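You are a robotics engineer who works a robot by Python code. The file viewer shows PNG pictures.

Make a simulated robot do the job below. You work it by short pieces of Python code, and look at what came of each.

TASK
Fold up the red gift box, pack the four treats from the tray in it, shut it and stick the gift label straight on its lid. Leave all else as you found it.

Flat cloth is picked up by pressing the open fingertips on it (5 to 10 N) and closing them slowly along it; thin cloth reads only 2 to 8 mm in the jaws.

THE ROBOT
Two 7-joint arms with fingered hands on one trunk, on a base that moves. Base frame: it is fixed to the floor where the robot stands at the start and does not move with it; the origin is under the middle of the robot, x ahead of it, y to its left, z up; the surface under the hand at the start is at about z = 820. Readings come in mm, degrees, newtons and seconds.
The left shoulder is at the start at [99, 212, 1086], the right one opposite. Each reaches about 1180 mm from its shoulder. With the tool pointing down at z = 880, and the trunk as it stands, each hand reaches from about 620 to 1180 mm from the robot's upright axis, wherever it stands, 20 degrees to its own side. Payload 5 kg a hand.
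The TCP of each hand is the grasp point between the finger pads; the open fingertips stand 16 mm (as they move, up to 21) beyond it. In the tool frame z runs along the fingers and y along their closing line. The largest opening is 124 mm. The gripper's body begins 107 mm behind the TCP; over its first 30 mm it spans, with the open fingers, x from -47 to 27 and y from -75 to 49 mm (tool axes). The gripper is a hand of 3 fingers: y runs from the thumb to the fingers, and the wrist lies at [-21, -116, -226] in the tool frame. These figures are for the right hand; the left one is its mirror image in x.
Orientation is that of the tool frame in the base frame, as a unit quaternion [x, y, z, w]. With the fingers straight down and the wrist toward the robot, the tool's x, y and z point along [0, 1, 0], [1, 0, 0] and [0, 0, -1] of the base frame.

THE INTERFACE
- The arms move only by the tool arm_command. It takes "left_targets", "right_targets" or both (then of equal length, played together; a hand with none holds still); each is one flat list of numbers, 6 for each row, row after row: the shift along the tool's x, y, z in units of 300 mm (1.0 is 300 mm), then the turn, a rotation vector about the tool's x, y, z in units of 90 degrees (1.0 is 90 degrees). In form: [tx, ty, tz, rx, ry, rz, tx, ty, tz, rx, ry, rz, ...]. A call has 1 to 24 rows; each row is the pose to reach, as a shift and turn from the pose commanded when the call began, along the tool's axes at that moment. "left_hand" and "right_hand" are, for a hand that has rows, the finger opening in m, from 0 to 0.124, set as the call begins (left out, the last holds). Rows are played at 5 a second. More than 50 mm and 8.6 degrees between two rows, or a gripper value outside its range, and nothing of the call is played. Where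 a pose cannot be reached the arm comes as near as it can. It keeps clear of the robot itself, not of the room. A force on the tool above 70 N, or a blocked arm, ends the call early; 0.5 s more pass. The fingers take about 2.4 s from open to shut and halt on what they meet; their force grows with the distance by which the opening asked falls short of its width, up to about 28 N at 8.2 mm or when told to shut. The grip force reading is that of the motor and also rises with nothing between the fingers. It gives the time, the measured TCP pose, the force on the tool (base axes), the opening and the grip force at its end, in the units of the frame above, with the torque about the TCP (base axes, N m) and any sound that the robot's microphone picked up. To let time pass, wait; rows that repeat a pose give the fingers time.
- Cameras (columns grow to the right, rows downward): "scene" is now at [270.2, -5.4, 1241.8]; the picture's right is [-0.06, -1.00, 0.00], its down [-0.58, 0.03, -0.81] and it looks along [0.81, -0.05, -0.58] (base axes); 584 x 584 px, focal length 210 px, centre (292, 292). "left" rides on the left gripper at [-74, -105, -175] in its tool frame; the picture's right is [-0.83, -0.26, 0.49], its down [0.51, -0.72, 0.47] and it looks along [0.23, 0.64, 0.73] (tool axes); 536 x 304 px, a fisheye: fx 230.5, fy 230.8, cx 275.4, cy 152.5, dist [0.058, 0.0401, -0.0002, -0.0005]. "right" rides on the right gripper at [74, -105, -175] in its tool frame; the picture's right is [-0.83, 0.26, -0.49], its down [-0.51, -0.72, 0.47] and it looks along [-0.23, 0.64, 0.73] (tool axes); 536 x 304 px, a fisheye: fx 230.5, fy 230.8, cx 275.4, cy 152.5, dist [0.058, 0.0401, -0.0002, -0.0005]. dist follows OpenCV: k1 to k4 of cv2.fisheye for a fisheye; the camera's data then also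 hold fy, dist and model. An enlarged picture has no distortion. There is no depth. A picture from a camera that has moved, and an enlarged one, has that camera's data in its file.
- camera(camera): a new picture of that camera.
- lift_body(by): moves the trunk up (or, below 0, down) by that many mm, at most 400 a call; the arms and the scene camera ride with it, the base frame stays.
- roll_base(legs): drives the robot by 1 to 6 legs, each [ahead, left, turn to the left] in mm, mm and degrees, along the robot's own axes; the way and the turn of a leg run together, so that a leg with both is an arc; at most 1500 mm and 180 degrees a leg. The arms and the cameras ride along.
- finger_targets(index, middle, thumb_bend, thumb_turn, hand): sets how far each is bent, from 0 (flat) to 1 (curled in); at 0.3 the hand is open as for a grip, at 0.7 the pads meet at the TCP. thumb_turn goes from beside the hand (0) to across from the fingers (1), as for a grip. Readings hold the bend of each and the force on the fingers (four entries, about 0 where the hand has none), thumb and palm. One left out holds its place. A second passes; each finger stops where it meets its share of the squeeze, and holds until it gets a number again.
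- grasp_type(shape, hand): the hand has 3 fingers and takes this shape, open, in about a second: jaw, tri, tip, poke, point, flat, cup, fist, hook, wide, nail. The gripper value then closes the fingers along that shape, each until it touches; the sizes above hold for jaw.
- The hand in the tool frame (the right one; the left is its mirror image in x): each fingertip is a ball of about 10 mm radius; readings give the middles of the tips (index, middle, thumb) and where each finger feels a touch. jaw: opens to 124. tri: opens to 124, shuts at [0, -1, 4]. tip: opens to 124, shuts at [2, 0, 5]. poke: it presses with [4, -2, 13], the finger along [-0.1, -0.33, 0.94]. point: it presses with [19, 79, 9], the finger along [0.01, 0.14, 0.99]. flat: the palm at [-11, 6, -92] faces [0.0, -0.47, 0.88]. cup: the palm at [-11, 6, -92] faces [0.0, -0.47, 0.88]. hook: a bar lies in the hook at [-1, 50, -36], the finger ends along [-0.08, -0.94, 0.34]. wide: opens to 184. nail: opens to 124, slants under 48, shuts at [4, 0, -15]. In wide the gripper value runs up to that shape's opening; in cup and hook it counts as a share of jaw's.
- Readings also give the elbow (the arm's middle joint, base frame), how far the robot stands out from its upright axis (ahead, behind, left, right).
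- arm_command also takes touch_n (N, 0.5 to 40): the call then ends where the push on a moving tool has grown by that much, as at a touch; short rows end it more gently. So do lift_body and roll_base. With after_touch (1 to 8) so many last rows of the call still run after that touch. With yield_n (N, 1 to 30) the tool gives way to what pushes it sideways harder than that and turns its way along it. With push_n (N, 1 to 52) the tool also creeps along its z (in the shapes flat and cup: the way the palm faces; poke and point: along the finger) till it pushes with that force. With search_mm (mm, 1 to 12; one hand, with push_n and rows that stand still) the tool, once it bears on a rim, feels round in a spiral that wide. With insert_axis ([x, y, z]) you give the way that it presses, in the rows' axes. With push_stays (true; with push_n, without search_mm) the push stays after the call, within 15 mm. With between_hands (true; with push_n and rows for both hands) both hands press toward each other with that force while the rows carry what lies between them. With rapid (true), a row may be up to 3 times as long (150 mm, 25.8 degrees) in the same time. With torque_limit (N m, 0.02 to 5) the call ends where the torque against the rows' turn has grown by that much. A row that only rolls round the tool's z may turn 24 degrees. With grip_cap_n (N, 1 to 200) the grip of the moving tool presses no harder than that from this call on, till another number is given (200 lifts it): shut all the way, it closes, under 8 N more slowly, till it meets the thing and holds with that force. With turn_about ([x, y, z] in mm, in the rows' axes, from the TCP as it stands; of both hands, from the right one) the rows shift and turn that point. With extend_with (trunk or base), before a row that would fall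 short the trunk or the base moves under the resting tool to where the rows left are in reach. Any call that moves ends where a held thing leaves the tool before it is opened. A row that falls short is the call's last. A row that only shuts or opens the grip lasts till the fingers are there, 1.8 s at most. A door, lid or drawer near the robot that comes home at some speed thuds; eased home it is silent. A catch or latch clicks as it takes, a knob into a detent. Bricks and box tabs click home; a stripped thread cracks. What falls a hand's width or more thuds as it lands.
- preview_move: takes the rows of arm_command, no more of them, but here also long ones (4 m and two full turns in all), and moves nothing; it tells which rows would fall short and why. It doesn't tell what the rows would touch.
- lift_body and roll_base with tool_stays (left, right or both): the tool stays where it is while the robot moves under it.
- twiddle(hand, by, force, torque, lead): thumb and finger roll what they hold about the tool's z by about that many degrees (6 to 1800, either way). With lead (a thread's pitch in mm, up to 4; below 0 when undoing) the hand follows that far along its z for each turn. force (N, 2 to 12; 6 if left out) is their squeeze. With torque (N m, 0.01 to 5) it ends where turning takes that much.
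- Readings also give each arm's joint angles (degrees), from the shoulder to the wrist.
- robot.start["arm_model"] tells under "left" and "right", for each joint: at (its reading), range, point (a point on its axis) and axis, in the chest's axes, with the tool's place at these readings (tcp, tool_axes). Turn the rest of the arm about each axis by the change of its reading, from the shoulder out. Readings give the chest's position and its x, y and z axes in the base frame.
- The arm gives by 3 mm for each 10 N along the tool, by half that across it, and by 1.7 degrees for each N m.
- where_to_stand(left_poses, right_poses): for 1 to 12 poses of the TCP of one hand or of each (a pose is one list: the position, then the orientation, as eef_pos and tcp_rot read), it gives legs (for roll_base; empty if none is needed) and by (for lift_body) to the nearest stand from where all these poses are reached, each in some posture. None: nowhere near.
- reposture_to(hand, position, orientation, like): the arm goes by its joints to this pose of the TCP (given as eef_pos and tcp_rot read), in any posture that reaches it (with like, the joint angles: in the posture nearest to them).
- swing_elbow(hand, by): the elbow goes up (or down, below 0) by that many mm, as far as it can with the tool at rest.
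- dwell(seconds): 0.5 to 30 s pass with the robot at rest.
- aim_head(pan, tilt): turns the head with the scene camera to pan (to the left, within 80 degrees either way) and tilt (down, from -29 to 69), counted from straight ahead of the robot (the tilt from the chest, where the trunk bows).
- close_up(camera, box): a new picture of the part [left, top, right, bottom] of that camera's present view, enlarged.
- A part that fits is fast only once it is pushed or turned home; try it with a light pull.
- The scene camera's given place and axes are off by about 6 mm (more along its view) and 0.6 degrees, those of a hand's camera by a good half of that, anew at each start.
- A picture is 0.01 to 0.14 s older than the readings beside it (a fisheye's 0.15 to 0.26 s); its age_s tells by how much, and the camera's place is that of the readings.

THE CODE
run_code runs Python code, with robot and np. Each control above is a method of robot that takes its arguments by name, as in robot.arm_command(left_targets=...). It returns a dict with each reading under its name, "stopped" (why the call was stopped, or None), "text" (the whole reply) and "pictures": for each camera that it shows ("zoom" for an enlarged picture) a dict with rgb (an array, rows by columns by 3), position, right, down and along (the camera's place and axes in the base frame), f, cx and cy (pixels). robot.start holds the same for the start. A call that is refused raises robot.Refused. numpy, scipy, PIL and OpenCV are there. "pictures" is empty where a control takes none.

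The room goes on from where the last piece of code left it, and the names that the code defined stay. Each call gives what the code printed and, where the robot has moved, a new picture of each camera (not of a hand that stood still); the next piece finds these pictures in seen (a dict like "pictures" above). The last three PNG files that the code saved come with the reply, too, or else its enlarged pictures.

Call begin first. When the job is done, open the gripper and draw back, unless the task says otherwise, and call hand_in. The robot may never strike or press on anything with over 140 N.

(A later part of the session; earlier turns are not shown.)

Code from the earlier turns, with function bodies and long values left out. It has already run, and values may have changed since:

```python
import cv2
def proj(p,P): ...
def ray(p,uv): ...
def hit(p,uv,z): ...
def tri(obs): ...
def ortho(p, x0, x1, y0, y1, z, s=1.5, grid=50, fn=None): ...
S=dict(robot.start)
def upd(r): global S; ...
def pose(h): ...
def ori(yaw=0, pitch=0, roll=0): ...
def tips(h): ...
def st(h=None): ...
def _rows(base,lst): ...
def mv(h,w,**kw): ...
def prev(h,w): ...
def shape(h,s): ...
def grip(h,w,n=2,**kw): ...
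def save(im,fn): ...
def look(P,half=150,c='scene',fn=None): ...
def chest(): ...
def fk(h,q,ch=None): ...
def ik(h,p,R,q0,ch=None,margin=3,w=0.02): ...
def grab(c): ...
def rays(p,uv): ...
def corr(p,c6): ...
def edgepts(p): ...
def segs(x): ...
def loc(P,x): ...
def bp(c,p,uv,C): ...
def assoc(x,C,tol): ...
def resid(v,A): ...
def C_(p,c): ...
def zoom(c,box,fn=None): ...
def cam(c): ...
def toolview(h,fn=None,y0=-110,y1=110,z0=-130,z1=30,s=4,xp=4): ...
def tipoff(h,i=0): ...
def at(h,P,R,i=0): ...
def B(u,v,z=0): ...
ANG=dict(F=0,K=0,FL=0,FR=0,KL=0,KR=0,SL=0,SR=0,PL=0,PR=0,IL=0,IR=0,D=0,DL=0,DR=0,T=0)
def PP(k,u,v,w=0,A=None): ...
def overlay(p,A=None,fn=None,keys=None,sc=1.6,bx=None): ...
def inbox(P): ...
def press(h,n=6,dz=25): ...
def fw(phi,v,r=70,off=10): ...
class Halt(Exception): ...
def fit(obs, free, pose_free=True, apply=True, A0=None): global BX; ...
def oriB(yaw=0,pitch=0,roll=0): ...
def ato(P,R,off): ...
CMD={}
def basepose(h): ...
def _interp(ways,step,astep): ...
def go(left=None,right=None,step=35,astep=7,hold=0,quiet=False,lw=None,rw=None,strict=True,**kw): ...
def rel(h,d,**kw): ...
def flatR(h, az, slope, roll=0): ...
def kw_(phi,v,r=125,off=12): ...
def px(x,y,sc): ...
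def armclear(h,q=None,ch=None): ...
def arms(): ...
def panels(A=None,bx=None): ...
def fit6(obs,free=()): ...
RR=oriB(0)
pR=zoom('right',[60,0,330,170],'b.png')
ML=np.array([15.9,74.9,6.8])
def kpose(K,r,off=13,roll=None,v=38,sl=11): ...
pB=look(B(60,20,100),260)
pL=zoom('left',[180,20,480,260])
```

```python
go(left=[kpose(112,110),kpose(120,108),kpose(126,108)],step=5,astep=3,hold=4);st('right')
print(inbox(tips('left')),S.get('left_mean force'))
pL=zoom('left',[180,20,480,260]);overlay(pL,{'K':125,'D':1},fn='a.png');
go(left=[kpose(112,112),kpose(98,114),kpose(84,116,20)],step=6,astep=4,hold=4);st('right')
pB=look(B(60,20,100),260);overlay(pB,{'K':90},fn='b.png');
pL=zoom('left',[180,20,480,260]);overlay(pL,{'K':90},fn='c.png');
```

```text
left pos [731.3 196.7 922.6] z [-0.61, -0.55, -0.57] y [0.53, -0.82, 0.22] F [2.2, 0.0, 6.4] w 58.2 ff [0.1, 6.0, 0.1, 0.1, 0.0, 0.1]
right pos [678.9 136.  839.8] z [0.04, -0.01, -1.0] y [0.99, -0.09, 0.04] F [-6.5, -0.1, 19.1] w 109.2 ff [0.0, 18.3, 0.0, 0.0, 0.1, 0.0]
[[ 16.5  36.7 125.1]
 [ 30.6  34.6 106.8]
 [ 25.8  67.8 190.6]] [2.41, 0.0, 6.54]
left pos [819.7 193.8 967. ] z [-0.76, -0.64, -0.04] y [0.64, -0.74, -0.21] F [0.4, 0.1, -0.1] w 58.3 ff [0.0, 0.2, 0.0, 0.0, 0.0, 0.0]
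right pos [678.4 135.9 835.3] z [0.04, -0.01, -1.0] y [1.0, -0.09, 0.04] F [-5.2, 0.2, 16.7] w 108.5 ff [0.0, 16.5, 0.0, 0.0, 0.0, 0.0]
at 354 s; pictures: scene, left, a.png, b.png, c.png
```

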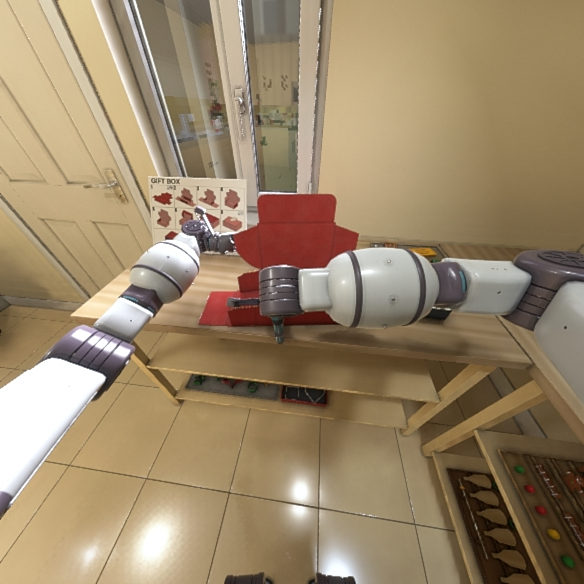

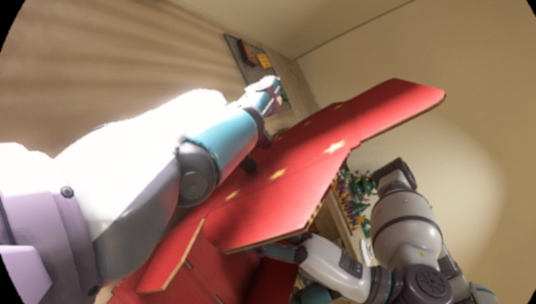

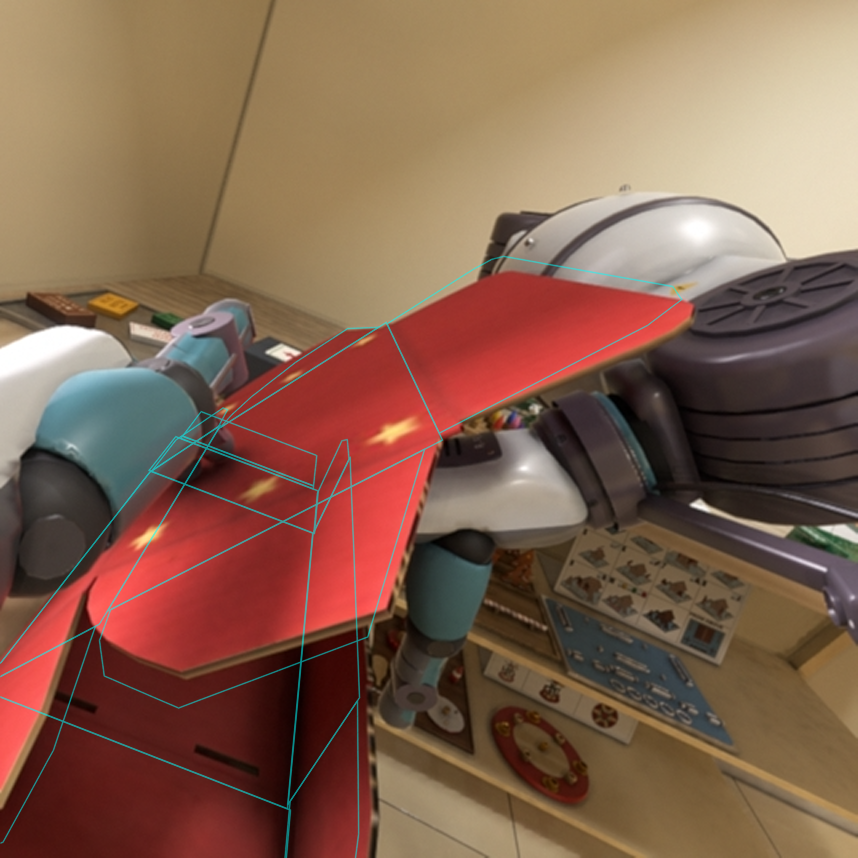

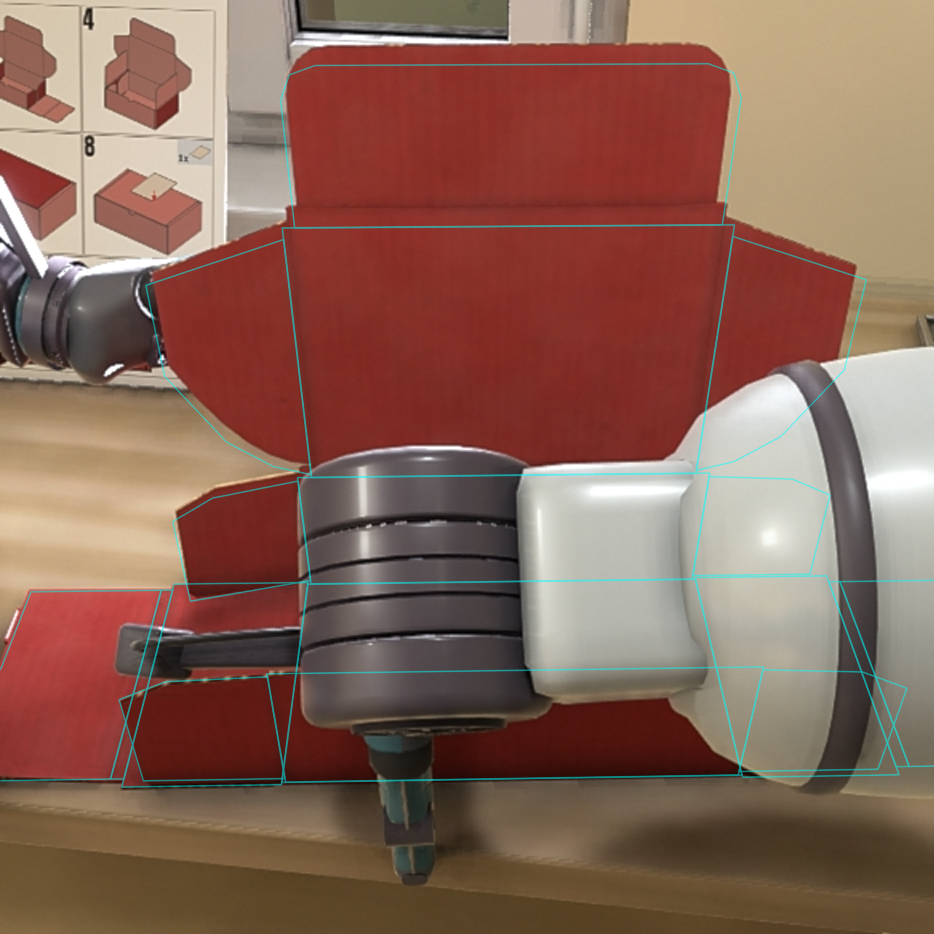

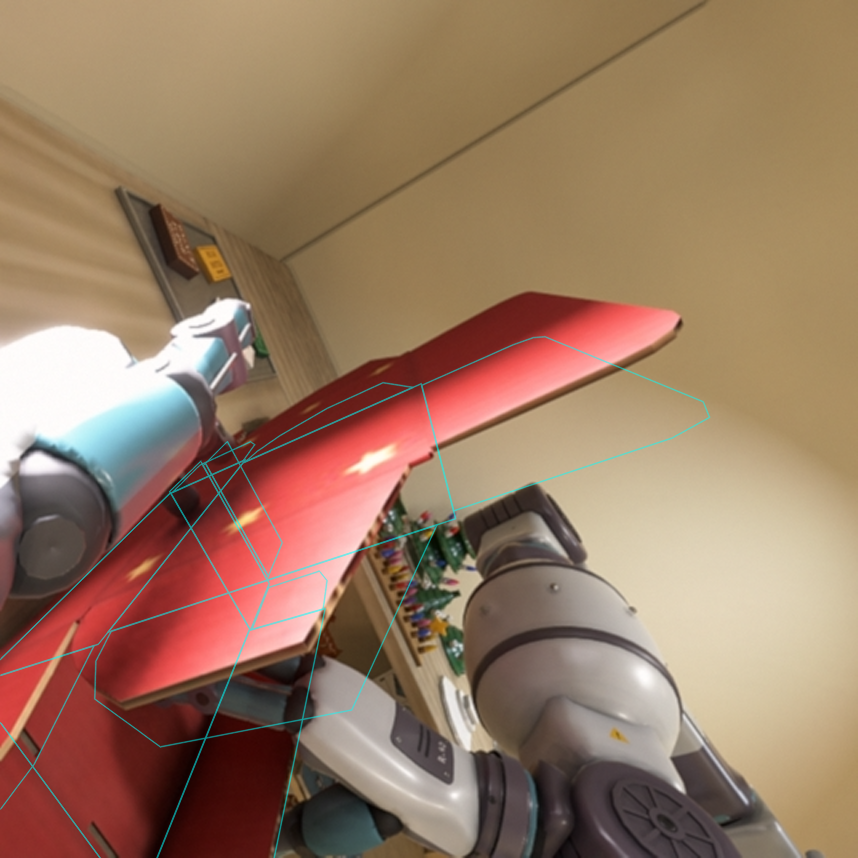

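```python
go(left=[kpose(80,120,35,roll=95)],step=10,quiet=True)
rel('left',(0,190,20),step=25,quiet=True)
go(right=[(pose('right')[0]+[0,0,130],RR)],step=20,quiet=True)
go(right=[((640,-250,1060),ori(45))],quiet=True);arms()
pB=look(B(20,0,120),320);overlay(pB,{'K':84},fn='b.png');
pL=zoom('left',[200,20,440,260]);overlay(pL,{'K':84},fn='a.png');
pR=zoom('right',[60,0,330,200]);overlay(pR,{'K':84},fn='c.png');
```

```text
OFF right 11.6 2.4
left q [96.2, 30.0, -36.0, 35.2, 126.0, -110.2, 6.8] elbow [503.1, 541.9, 1003.9] clear table/disp (99, 739)
right q [117.8, 82.5, -69.8, 117.9, 102.8, -67.5, -8.8] elbow [209.5, -572.9, 1171.2] clear table/disp (276, 337)
at 362 s; pictures: scene, right, left, b.png, a.png, c.png
```

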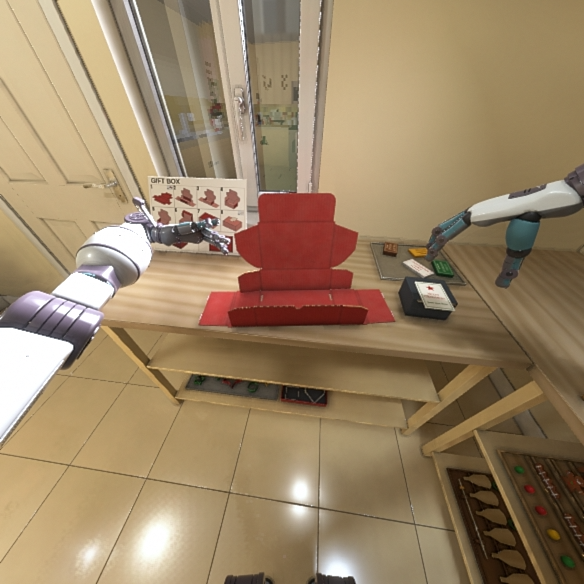

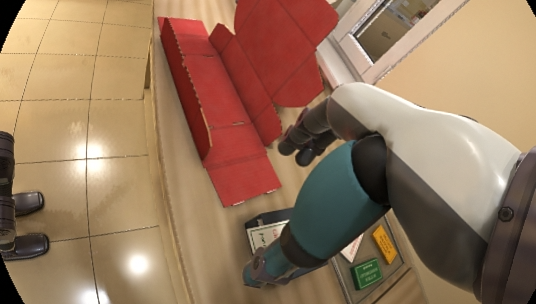

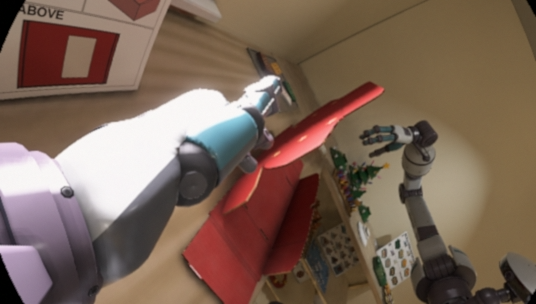

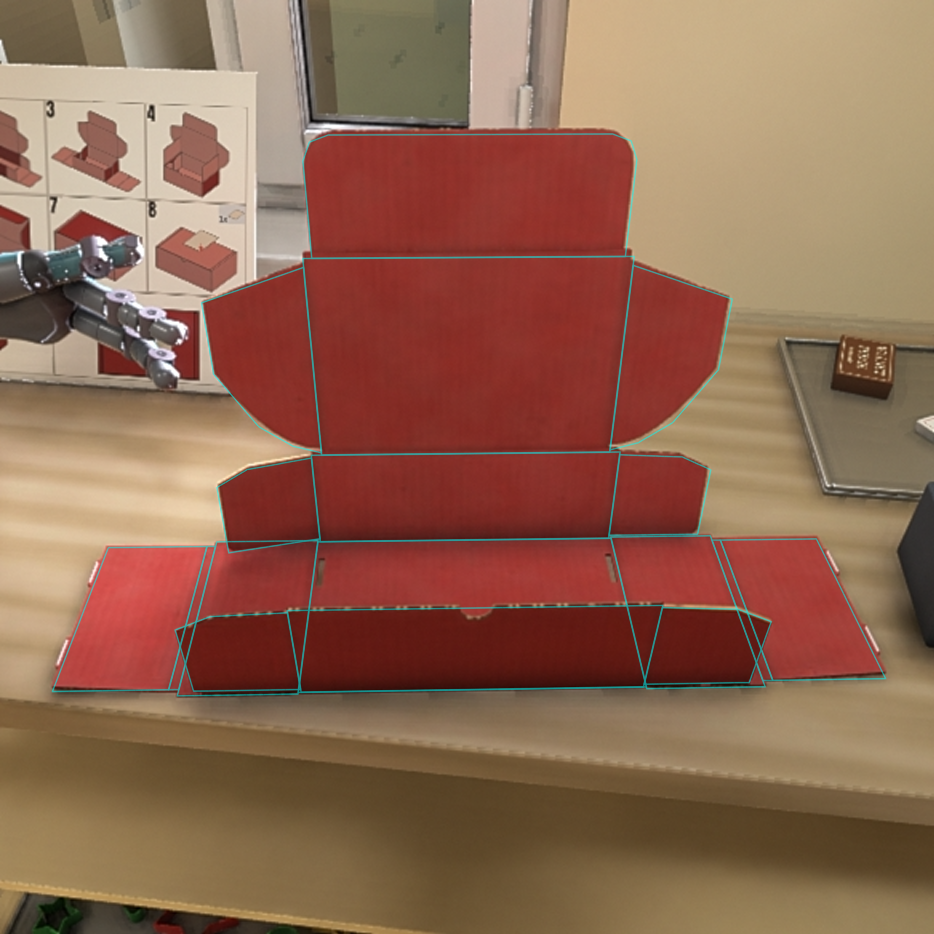

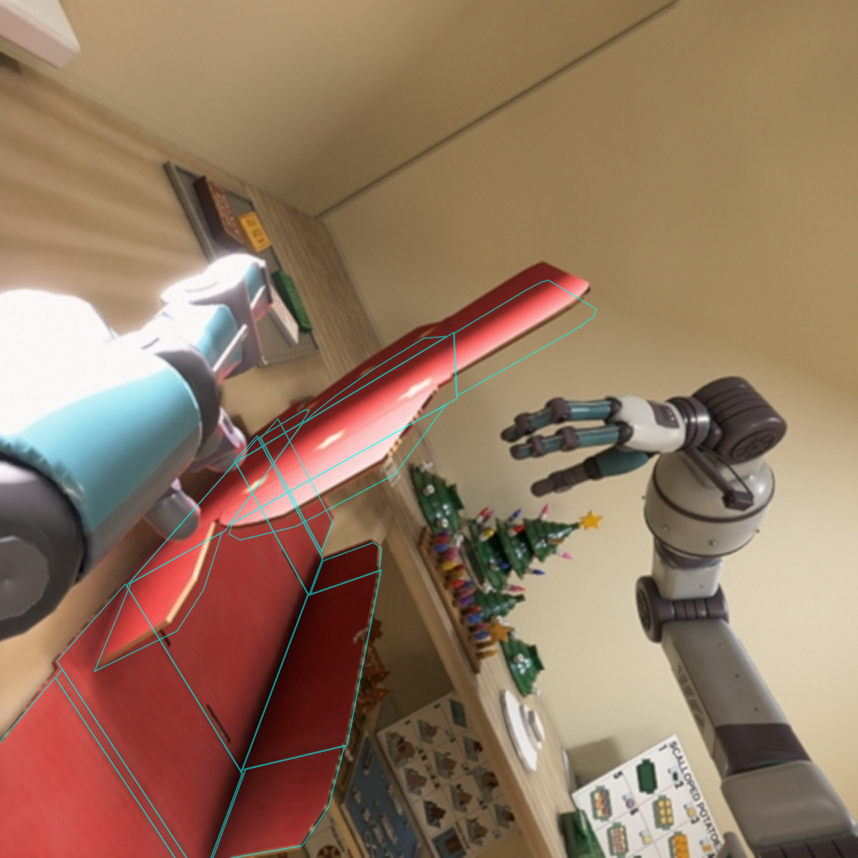

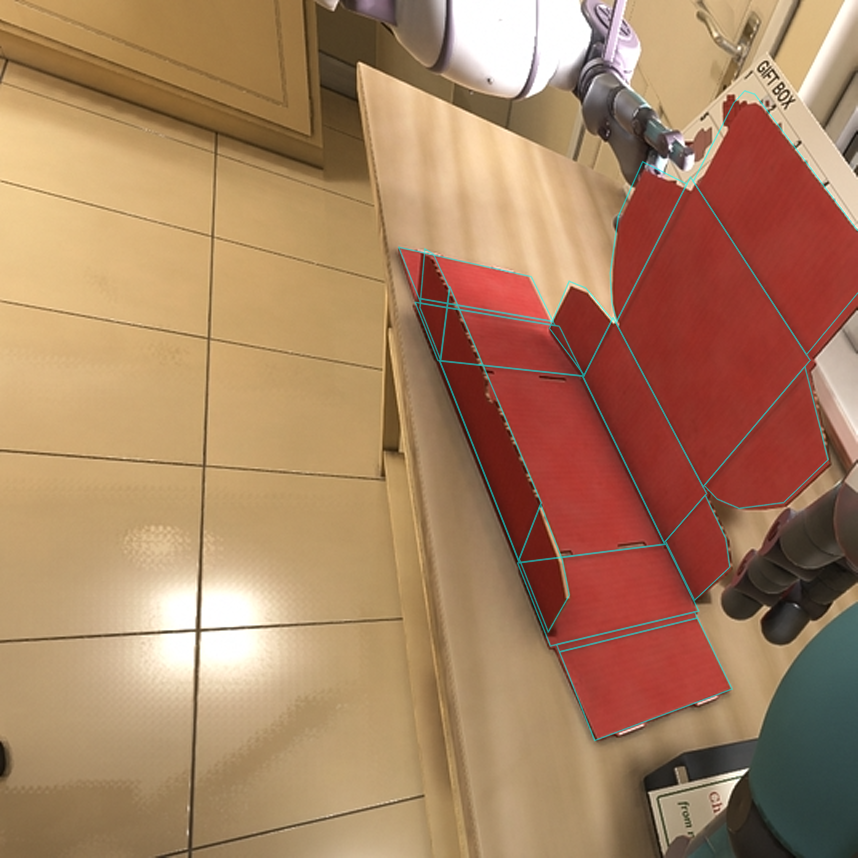

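```python
ANG.update(K=81,D=1.5,F=89.5)
r=upd(robot.finger_targets(index=0.06,middle=0.06,hand='left'));print(S['left_fingertips'])
ML0=np.array(S['left_fingertips'][1])
RR=oriB(90);RL=flatR('left',-68,18,80)
go(left=[ato(B(35,240,110),RL,ML0),ato(B(35,215,28),RL,ML0)],right=[(B(-10,-20,190),RR),(B(-10,-20,32),RR)],step=28,hold=2);arms()
press('right',14)
def ear(k,e,r=27,s=58,w=11,A=None):
    sg=1 if k[1]=='L' else -1;sf=1 if k[0]=='K' else -1
    return PP(k,sf*(78+r),sg*(119+s),w,dict(A or {},**{k:e}))
go(left=[ato(ear('KL',30),RL,ML0),ato(ear('KL',10),RL,ML0),ato(ear('KL',-10,A={'K':77}),RL,ML0),ato(ear('KL',-27,A={'K':74}),RL,ML0)],step=6,hold=3)
print(inbox(tips('left')),S['left_touch'])
overlay(look(B(80,150,50),130),{'K':74,'KL':-27},fn='a.png')
go(left=[ato(ear('KL',0),RL,ML0),ato(ear('KL',25),RL,ML0)],step=7,hold=2)
overlay(look(B(80,150,50),130),{'KL':0},fn='b.png');
```

```text
[[-13.0, 99.4, -11.0], [14.8, 121.3, -14.1], [-50.8, 68.9, -57.9]]
left pos [665.6 354.2 876.7] z [-0.5, -0.81, -0.32] y [0.87, -0.48, -0.14] F [-0.3, 0.0, -0.5] w 50.8 ff [0.0, 0.1, 0.0, 0.0, 0.1, 0.1]
right pos [741.2  76.8 851.4] z [0.0, -0.0, -1.0] y [-0.03, 1.0, -0.0] F [-0.2, -0.6, 0.0] w 109.6 ff [0.0, 0.0, 0.1, 0.0, 0.0, 0.1]
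left q [54.9, 55.3, -23.5, 95.9, 124.4, -68.2, 10.8] elbow [247.6, 703.5, 916.8] clear table/disp (69, 790)
right q [107.7, 40.0, -80.6, 96.6, 102.5, -62.1, -41.4] elbow [487.4, -382.1, 1072.4] clear table/disp (175, 114)
right pos [742.2  76.6 837.2] z [0.01, 0.02, -1.0] y [-0.03, 1.0, 0.02] F [-0.8, -2.2, 15.2] w 109.2 ff [0.1, 11.8, 0.1, 0.1, 2.9, 0.0]
tip in box frame [-15.1  46.1  13.2]
left pos [732.4 316.2 871.1] z [-0.5, -0.81, -0.32] y [0.87, -0.48, -0.14] F [-1.6, 0.9, 1.2] w 50.8 ff [0.0, 3.3, 0.0, 0.0, 0.1, 0.0]
[[ 95.6 178.4  55.1]
 [ 97.3 177.4  23.2]
 [ 76.  215.4 107.3]] [None, [22.8, 128.3, -6.9], None]
left pos [677.6 306.6 881.2] z [-0.49, -0.81, -0.32] y [0.87, -0.47, -0.14] F [0.6, 0.6, 0.1] w 50.9 ff [0.0, 0.0, 0.0, 0.0, 0.1, 0.0]
at 381 s; pictures: scene, right, left, a.png, b.png
```

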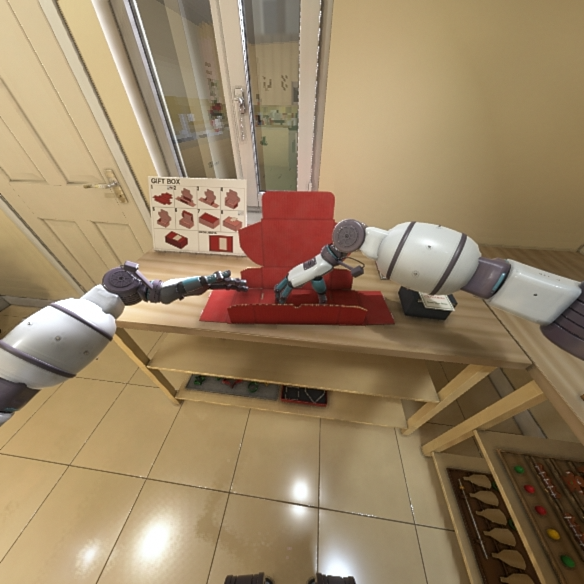

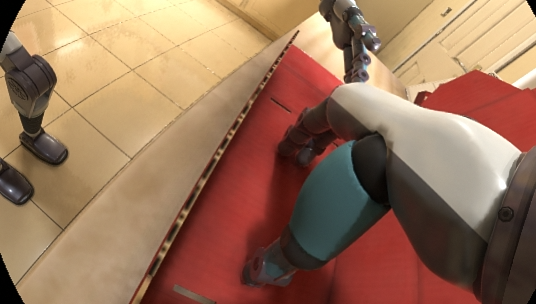

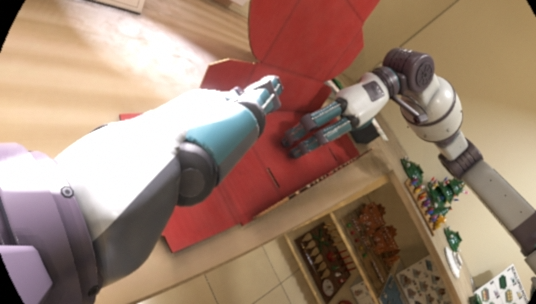

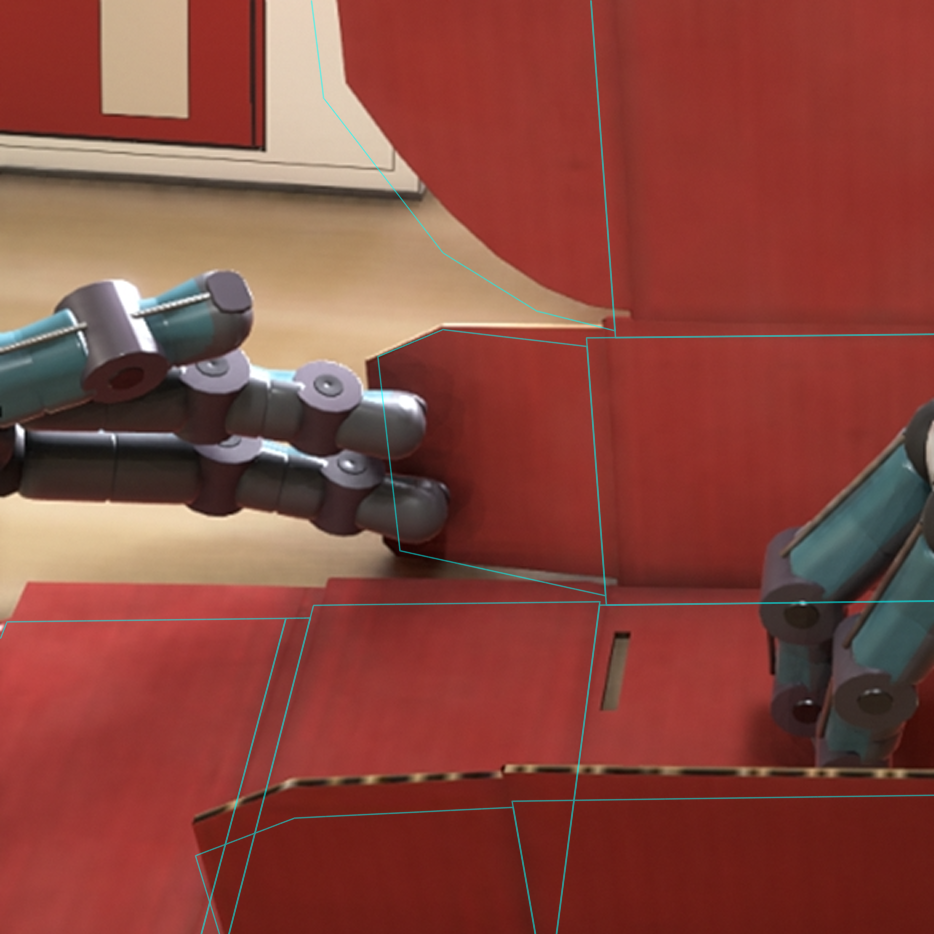

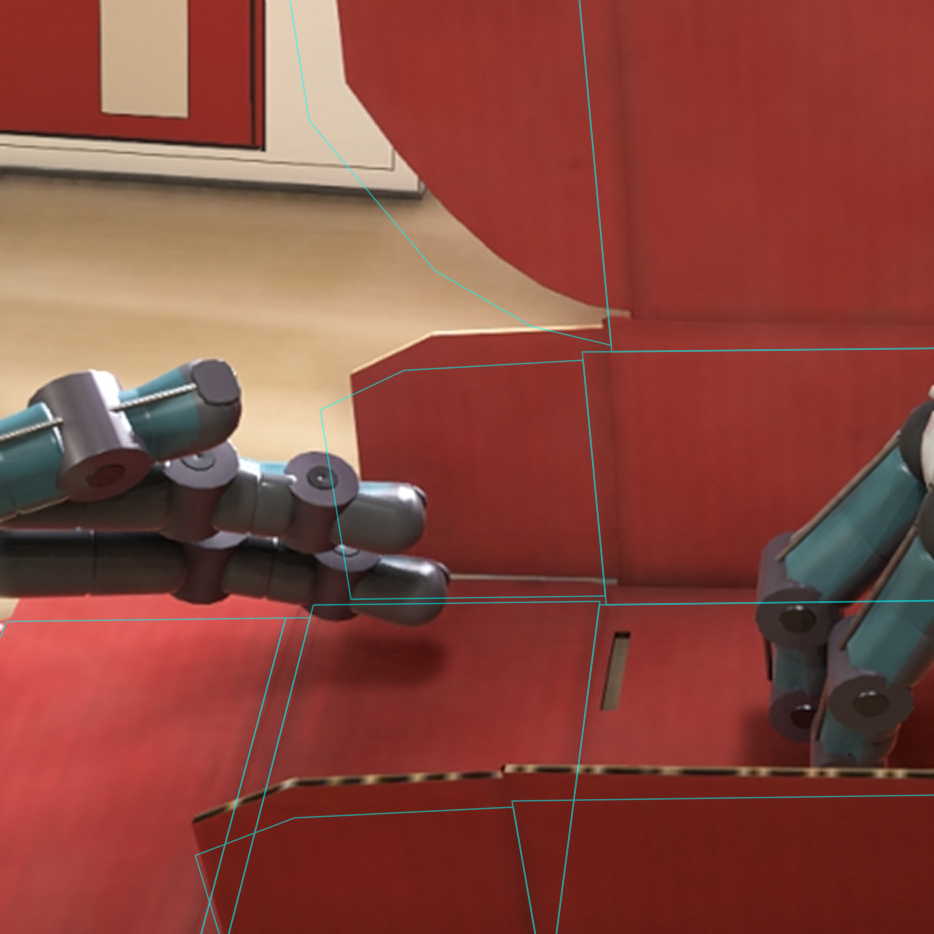

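```python
rel('left',(0,70,70),step=25,quiet=True)
go(right=[(pose('right')[0]+[0,0,140],RR)],step=25,quiet=True)
go(right=[((640,-200,1060),ori(30))],quiet=True)
def up(p,sc=1.6,fn=None):
    im=cv2.resize(p['rgb'],None,fx=sc,fy=sc,interpolation=cv2.INTER_CUBIC)
    if fn: save(im,fn)
    return im
pB=look(B(20,0,120),300);up(pB,fn='a.png');
pR=zoom('right',[60,0,330,200]);up(pR,fn='b.png');
```

```text
OFF right 8.8 1.4
at 386 s; pictures: scene, right, left, a.png, b.png
```

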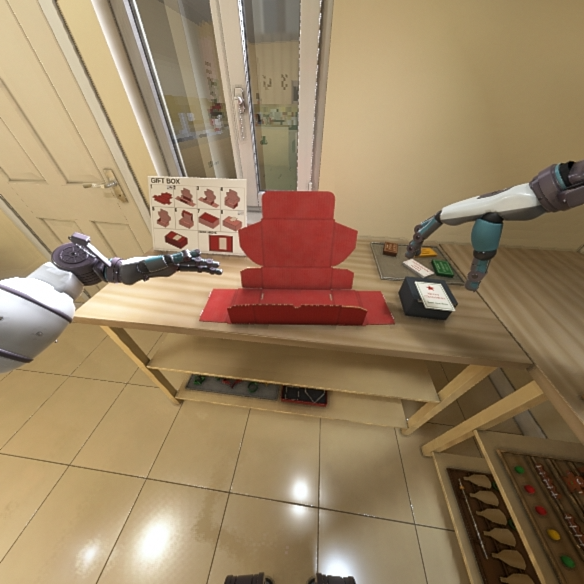

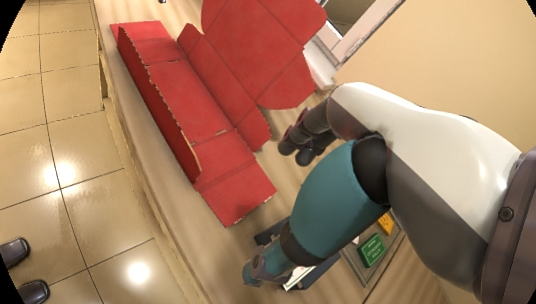

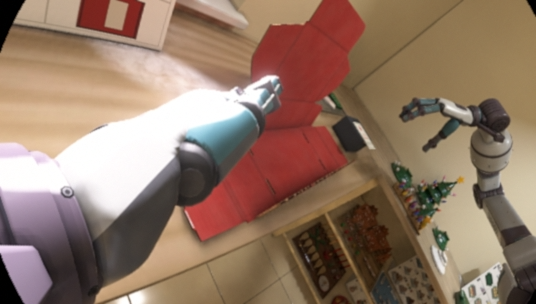

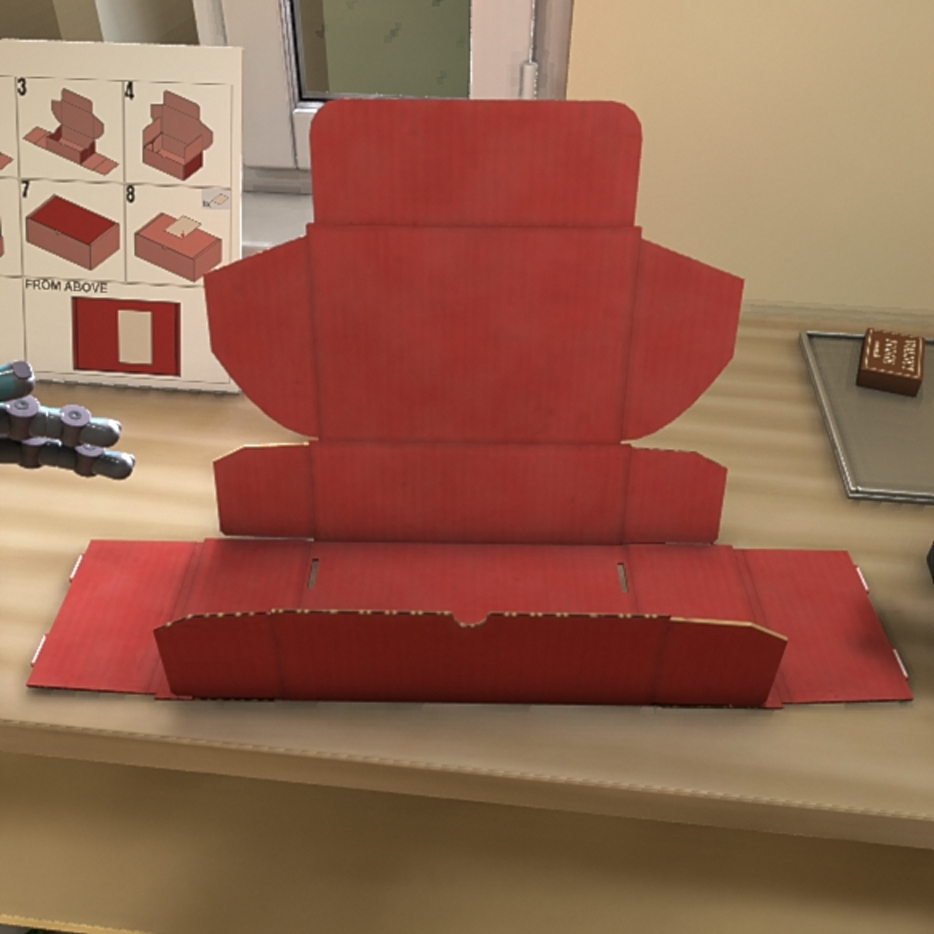

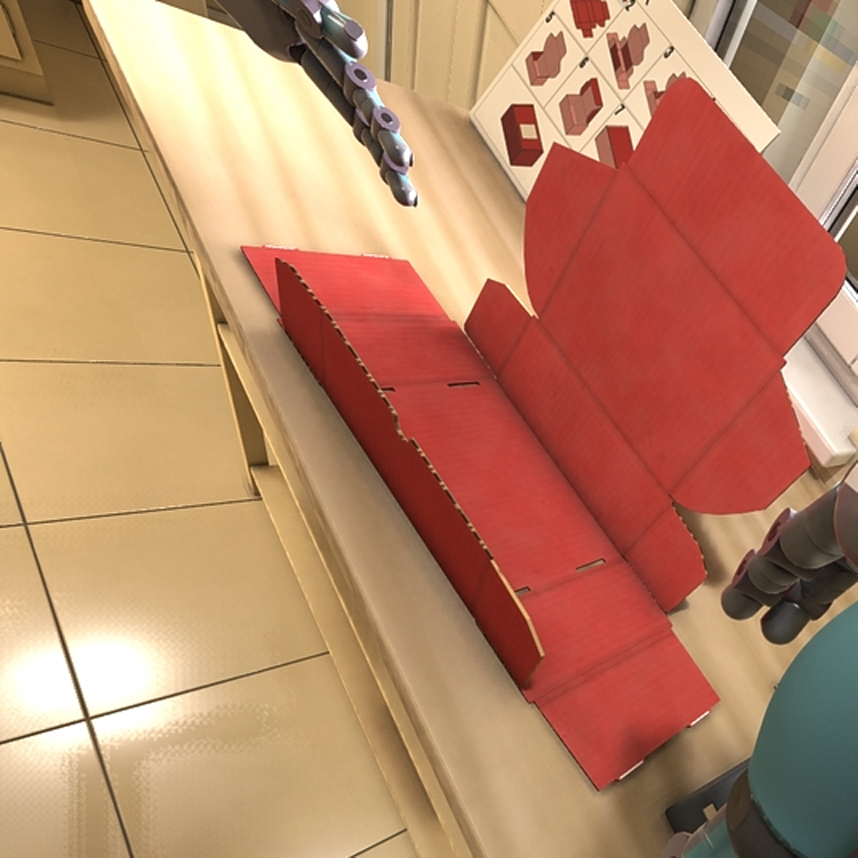

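```python
fit([(pB,1.6,[('IL',74,291,91,540),('IL',-74,291,26,686),('IR',74,-291,848,551),('IR',-74,-291,913,700),('DL',281,183,204,277),('DR',281,-183,744,279),('D',311,111,307,225),('D',311,-111,641,227),('KL',143,192.5,214,461),('KR',143,-192.5,727,468),('FL',-143,192.5,155,629),('FR',-143,-192.5,788,638)]),
(pR,1.6,[('IL',74,291,409,260),('IL',-74,291,242,246),('IR',74,-291,719,701),('IR',-74,-291,598,790),('DL',281,183,554,142),('DR',281,-183,810,461),('D',311,-111,785,362),('KL',143,192.5,488,278),('KR',143,-192.5,706,578),('FL',-143,192.5,277,258),('FR',-143,-192.5,542,655)])],['K','D','KL','KR','F','FL','FR'])
RR=oriB(0)
r=upd(robot.finger_targets(index=0.27,middle=0.3,hand='left'));print(S['left_fingertips']);ML=np.array(S['left_fingertips'][1])
go(left=[ato(B(60,260,125),flatR('left',-85,11,90),ML),ato(B(150,240,125),flatR('left',-90,11,95),ML),kpose(72,118,25,roll=100)],right=[(B(-86,30,220),RR),(B(-86,30,170),RR),(B(-86,30,32),RR)],rw=110,step=28,hold=2);arms()
press('right',18);print(inbox(tips('left')))
```

```text
BX [753.9  94.8  -0.4] {'K': 81.7, 'D': -11.1, 'KL': -8.4, 'KR': -5.0, 'F': 85.5, 'FL': 2.7, 'FR': 2.4} res [1.1 2.  1.3 1.1 2.5 0.4 1.6 2.5 1.5 1.8 0.6 0.5 1.7 2.1 3.1 1.4 3.9 2.  0.6 5.1 1.9 3.6 0.5]
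[[-9.1, 76.4, 2.1], [15.9, 72.2, 4.6], [-50.8, 68.9, -57.9]]
  >> left hand out of reach, approached as far as the arm can: row 16 (row 16: joint 6 at its end (1 is at the shoulder); short by 11.0 mm and 1.0 degrees)
left pos [858.2 389.4 976. ] z [-0.79, -0.61, -0.06] y [0.61, -0.76, -0.2] F [-0.3, -0.4, 0.0] w 58.3 ff [0.1, 0.1, 0.0, 0.0, 0.0, 0.1]
  OFF left 203.5 5.5
right pos [669.9 128.4 989.4] z [-0.0, -0.0, -1.0] y [1.0, -0.01, -0.0] F [-0.2, -0.1, 0.6] w 109.9 ff [0.1, 0.0, 0.1, 0.0, 0.1, 0.0]
  OFF right 136.9 0.3
Traceback (most recent call last):
  File "code57", line 6, in <module>
    go(left=[ato(B(60,260,125),flatR('left',-85,11,90),ML),ato(B(150,240,125),flatR('left',-90,11,95),ML),kpose(72,118,25,roll=100)],right=[(B(-86,30,220),RR),(B(-86,30,170),RR),(B(-86,30,32),RR)],rw=110,step=28,hold=2);arms()
    ~~^^^^^^^^^^^^^^^^^^^^^^^^^^^^^^^^^^^^^^^^^^^^^^^^^^^^^^^^^^^^^^^^^^^^^^^^^^^^^^^^^^^^^^^^^^^^^^^^^^^^^^^^^^^^^^^^^^^^^^^^^^^^^^^^^^^^^^^^^^^^^^^^^^^^^^^^^^^^^^^^^^^^^^^^^^^^^^^^^^^^^^^^^^^^^^^^^^^^^^^^^^^^^^^^^^^^^
  File "code31", line 52, in go
    if strict and (bad or 'out of reach' in r['text'] or (r['stopped'] and 'touch_n' not in kw)): raise Halt('move fell short')
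                                                                                                  ^^^^^^^^^^^^^^^^^^^^^^^^^^^^^
Halt: move fell short
at 392 s; pictures: scene, right, left
```

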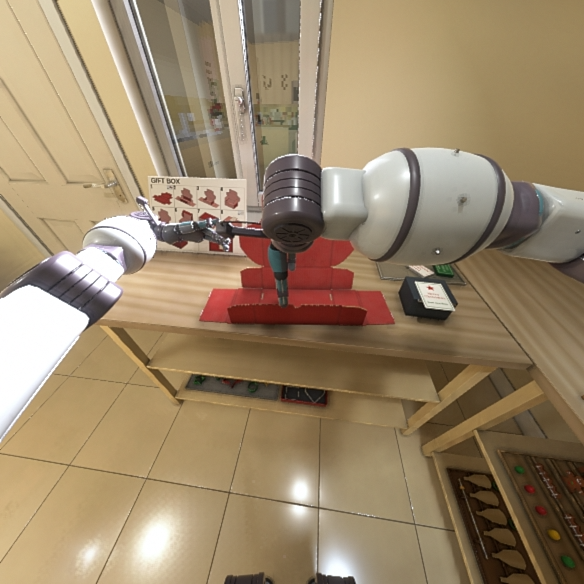

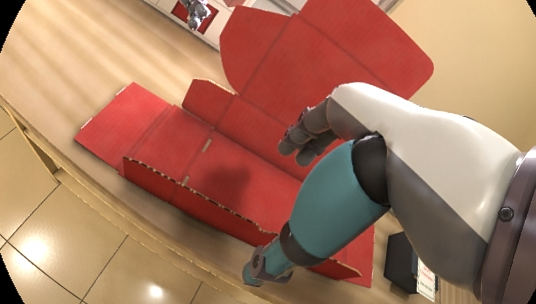

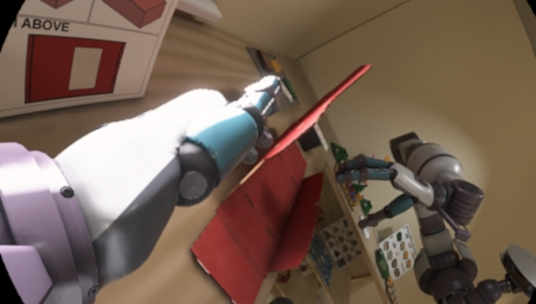

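```python
ANG.update(K=75,D=0,KL=0,KR=0,F=88,FL=0,FR=0)
go(left=[ato(B(152,200,120),flatR('left',-80,11,100),ML),kpose(70,118,25,roll=100)],step=25,hold=1)
go(right=[(B(-86,30,32),RR)],step=25,hold=2);arms()
press('right',18);print(inbox(tips('left')))
go(left=[kpose(78,114),kpose(90,110),kpose(102,106),kpose(112,104),kpose(120,104),kpose(124,104)],step=6,astep=4,hold=4);st('right')
print(inbox(tips('left')),S.get('left_mean force'))
pL=zoom('left',[180,20,480,260]);overlay(pL,{'K':124,'D':1},fn='a.png');
go(left=[kpose(112,108),kpose(98,112),kpose(80,116,20)],step=6,astep=4,hold=4);st('right')
pB=look(B(60,20,100),260);overlay(pB,{'K':90},fn='b.png');
pL=zoom('left',[180,20,480,260]);overlay(pL,{'K':90},fn='c.png');
```

```text
left pos [855.2 185.5 961.7] z [-0.78, -0.62, 0.02] y [0.6, -0.76, -0.25] F [0.2, 0.3, -0.6] w 58.3 ff [0.1, 0.0, 0.0, 0.0, 0.0, 0.1]
right pos [667.8 122.6 851.1] z [-0.0, -0.01, -1.0] y [1.0, -0.01, -0.0] F [-0.1, 0.1, -0.2] w 109.9 ff [0.0, 0.1, 0.0, 0.1, 0.0, 0.0]
left q [96.6, 24.0, -55.0, 43.9, 139.5, -92.1, 11.0] elbow [524.6, 487.6, 995.1] clear table/disp (73, 610)
right q [113.7, 33.7, -93.5, 123.9, 42.7, -88.8, 92.7] elbow [521.2, -339.2, 1105.1] clear table/disp (192, 182)
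right pos [669.2 122.2 834.8] z [0.04, -0.01, -1.0] y [1.0, -0.01, 0.04] F [-2.4, -0.6, 17.4] w 108.6 ff [0.1, 17.3, 0.1, 0.0, 0.0, 0.1]
tip in box frame [-20.6  34.1  12.1]
[[146.8  31.6 131.7]
 [138.   37.7 108.7]
 [196.1  67.6 172.6]]
left pos [742.4 192.2 920. ] z [-0.66, -0.52, -0.55] y [0.5, -0.84, 0.19] F [2.0, -0.8, 0.5] w 58.1 ff [0.1, 1.5, 0.0, 0.0, 0.0, 0.0]
right pos [668.5 122.4 836.1] z [0.04, -0.01, -1.0] y [1.0, -0.02, 0.04] F [-4.8, -1.2, 18.0] w 109.7 ff [0.1, 17.9, 0.0, 0.0, 0.0, 0.1]
[[ 20.   30.4 119.5]
 [ 23.5  38.1 101. ]
 [ 32.5  61.7 185.6]] [1.26, 0.02, 0.7]
left pos [836.6 184.7 968.5] z [-0.78, -0.62, 0.02] y [0.59, -0.76, -0.26] F [0.5, 0.0, 0.2] w 58.3 ff [0.1, 0.0, 0.0, 0.1, 0.1, 0.0]
right pos [668.8 122.5 836. ] z [0.04, -0.0, -1.0] y [1.0, -0.01, 0.04] F [-4.6, -0.3, 17.7] w 109.6 ff [0.1, 18.2, 0.0, 0.0, 0.0, 0.0]
at 412 s; pictures: scene, right, left, a.png, b.png, c.png
```

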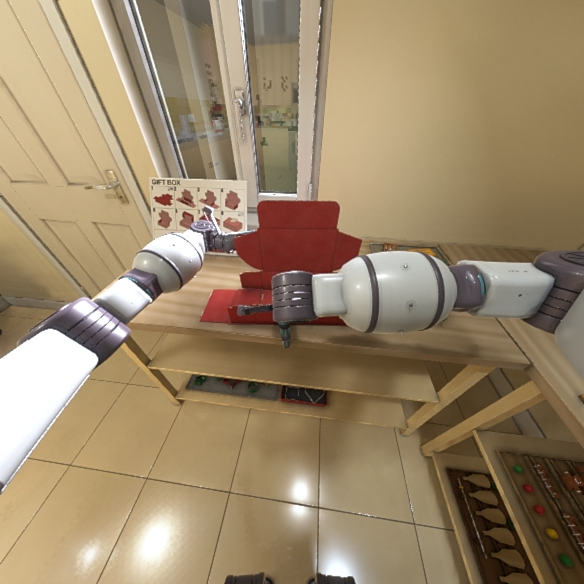

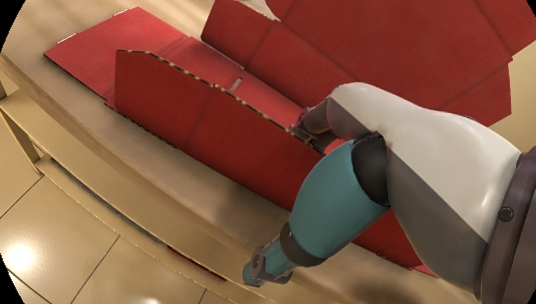

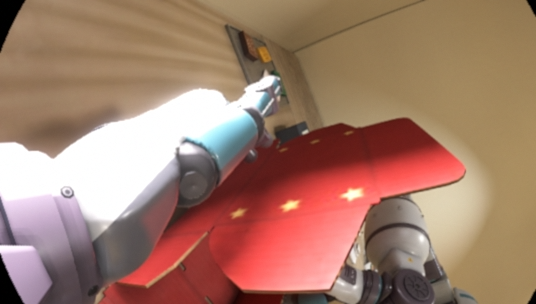

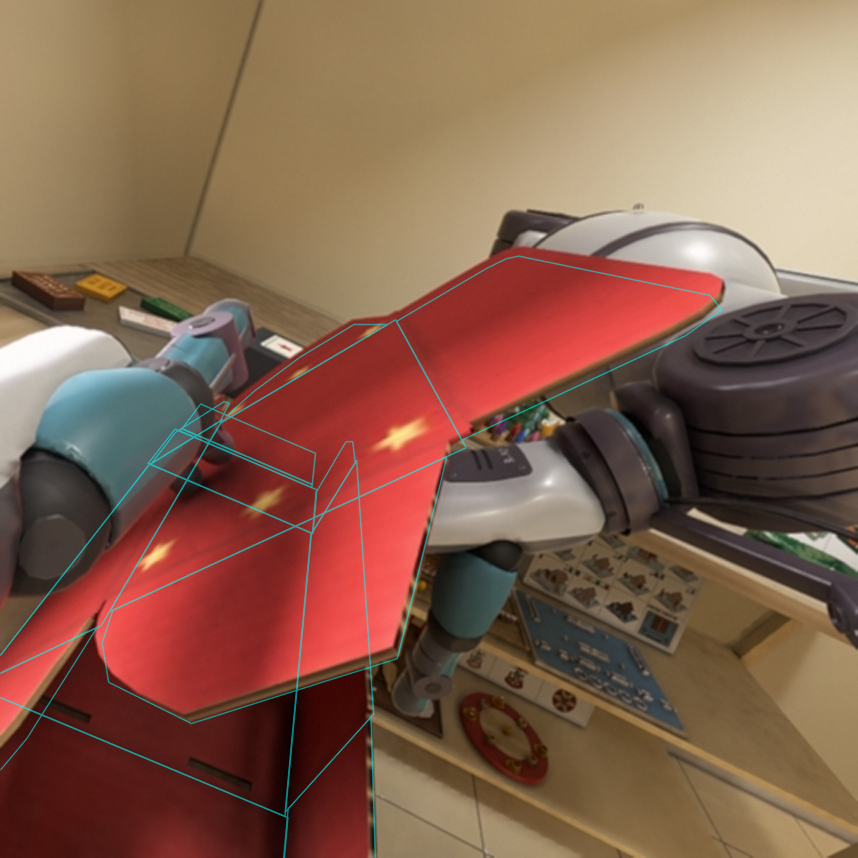

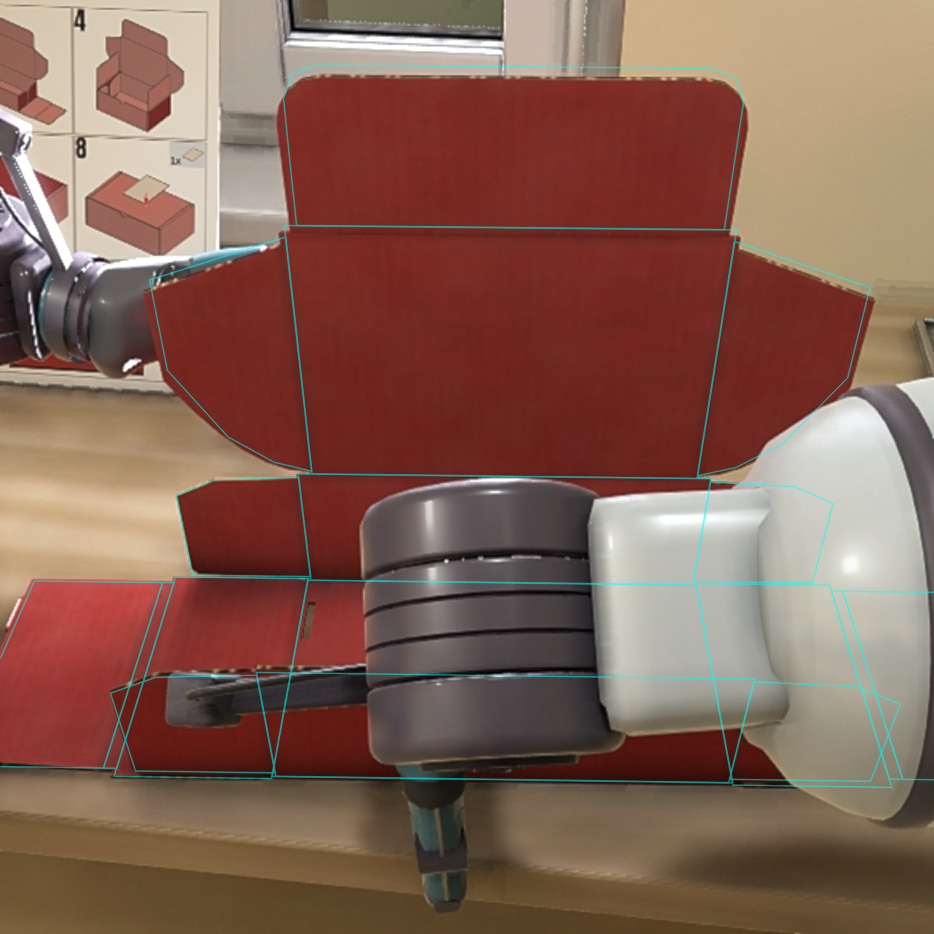

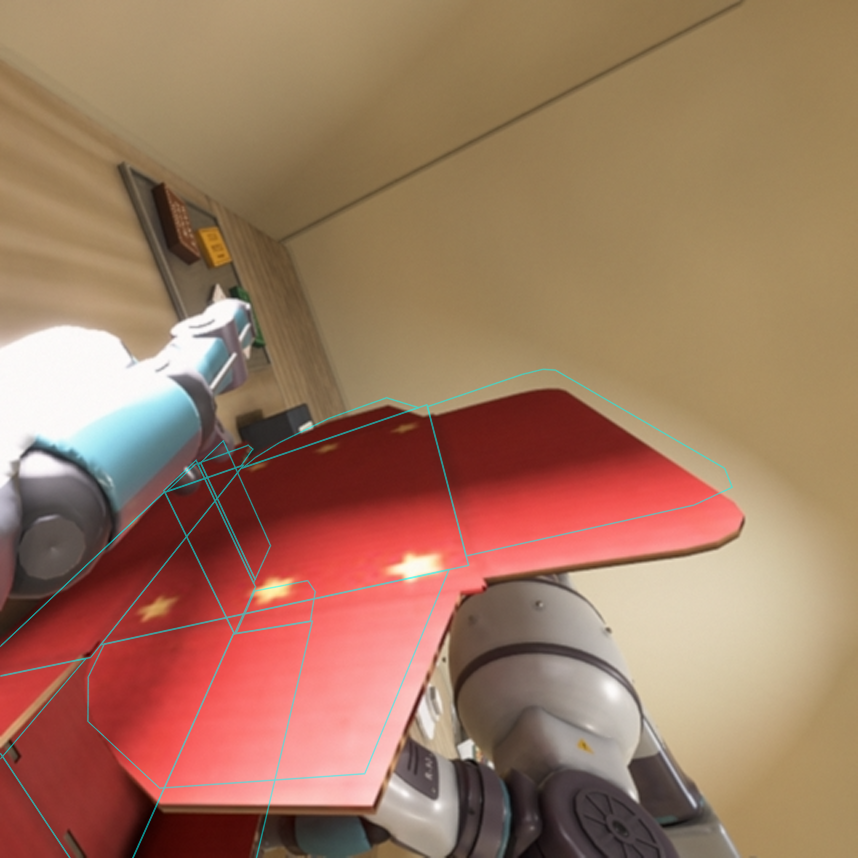

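```python
ANG.update(K=91,D=2,KL=-2,KR=-2,F=89)
go(left=[ato(B(135,120,125),flatR('left',-85,11,100),ML),ato(B(135,230,130),flatR('left',-78,11,100),ML),ato(B(20,430,200),flatR('left',-60,15,80),ML)],step=25,quiet=True)
go(right=[(pose('right')[0]+[0,0,36],RR),(B(-80,0,52),RR)],step=10,hold=1,quiet=True)
go(right=[(B(-80,0,52),RR)],hold=1,rw=40,quiet=True)
r=grip('right',0,n=6,grip_cap_n=22);st('right')
go(right=[(B(-80,0,56),RR)],step=4,quiet=True)
BX=np.array([684.,205,-7.3]);RR=oriB(2)
go(right=[(B(-80,0,56),RR)],step=6,astep=1.2,hold=2)
go(right=[(B(-80,0,52),RR)],step=2,hold=1,quiet=True)
grip('right',60,n=3)
go(right=[(B(-84,0,160),RR),((560,-60,1060),ori(30))],quiet=True)
r=upd(robot.roll_base(legs=[[-90,95,0]]));print(r['stopped'],S['robot x, y, heading']);CMD.clear()
pB=look(B(20,0,120),330);overlay(pB,fn='a.png');
```

```text
OFF right 11.0 2.6
right pos [673.   96.1 872.2] z [0.0, 0.0, -1.0] y [1.0, -0.01, 0.0] F [0.1, 0.7, 0.0] w 0.0 ff [10.2, 9.8, 0.1, 0.0, 19.8, 0.0]
right pos [605.  216.5 878. ] z [0.0, -0.0, -1.0] y [1.0, -0.09, 0.0] F [0.2, -0.5, -1.1] w 0.0 ff [13.3, 7.7, 0.0, 0.0, 20.8, 0.0]
None [-67.5, 201.7, 0.1]
at 438 s; pictures: scene, right, left, a.png
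```

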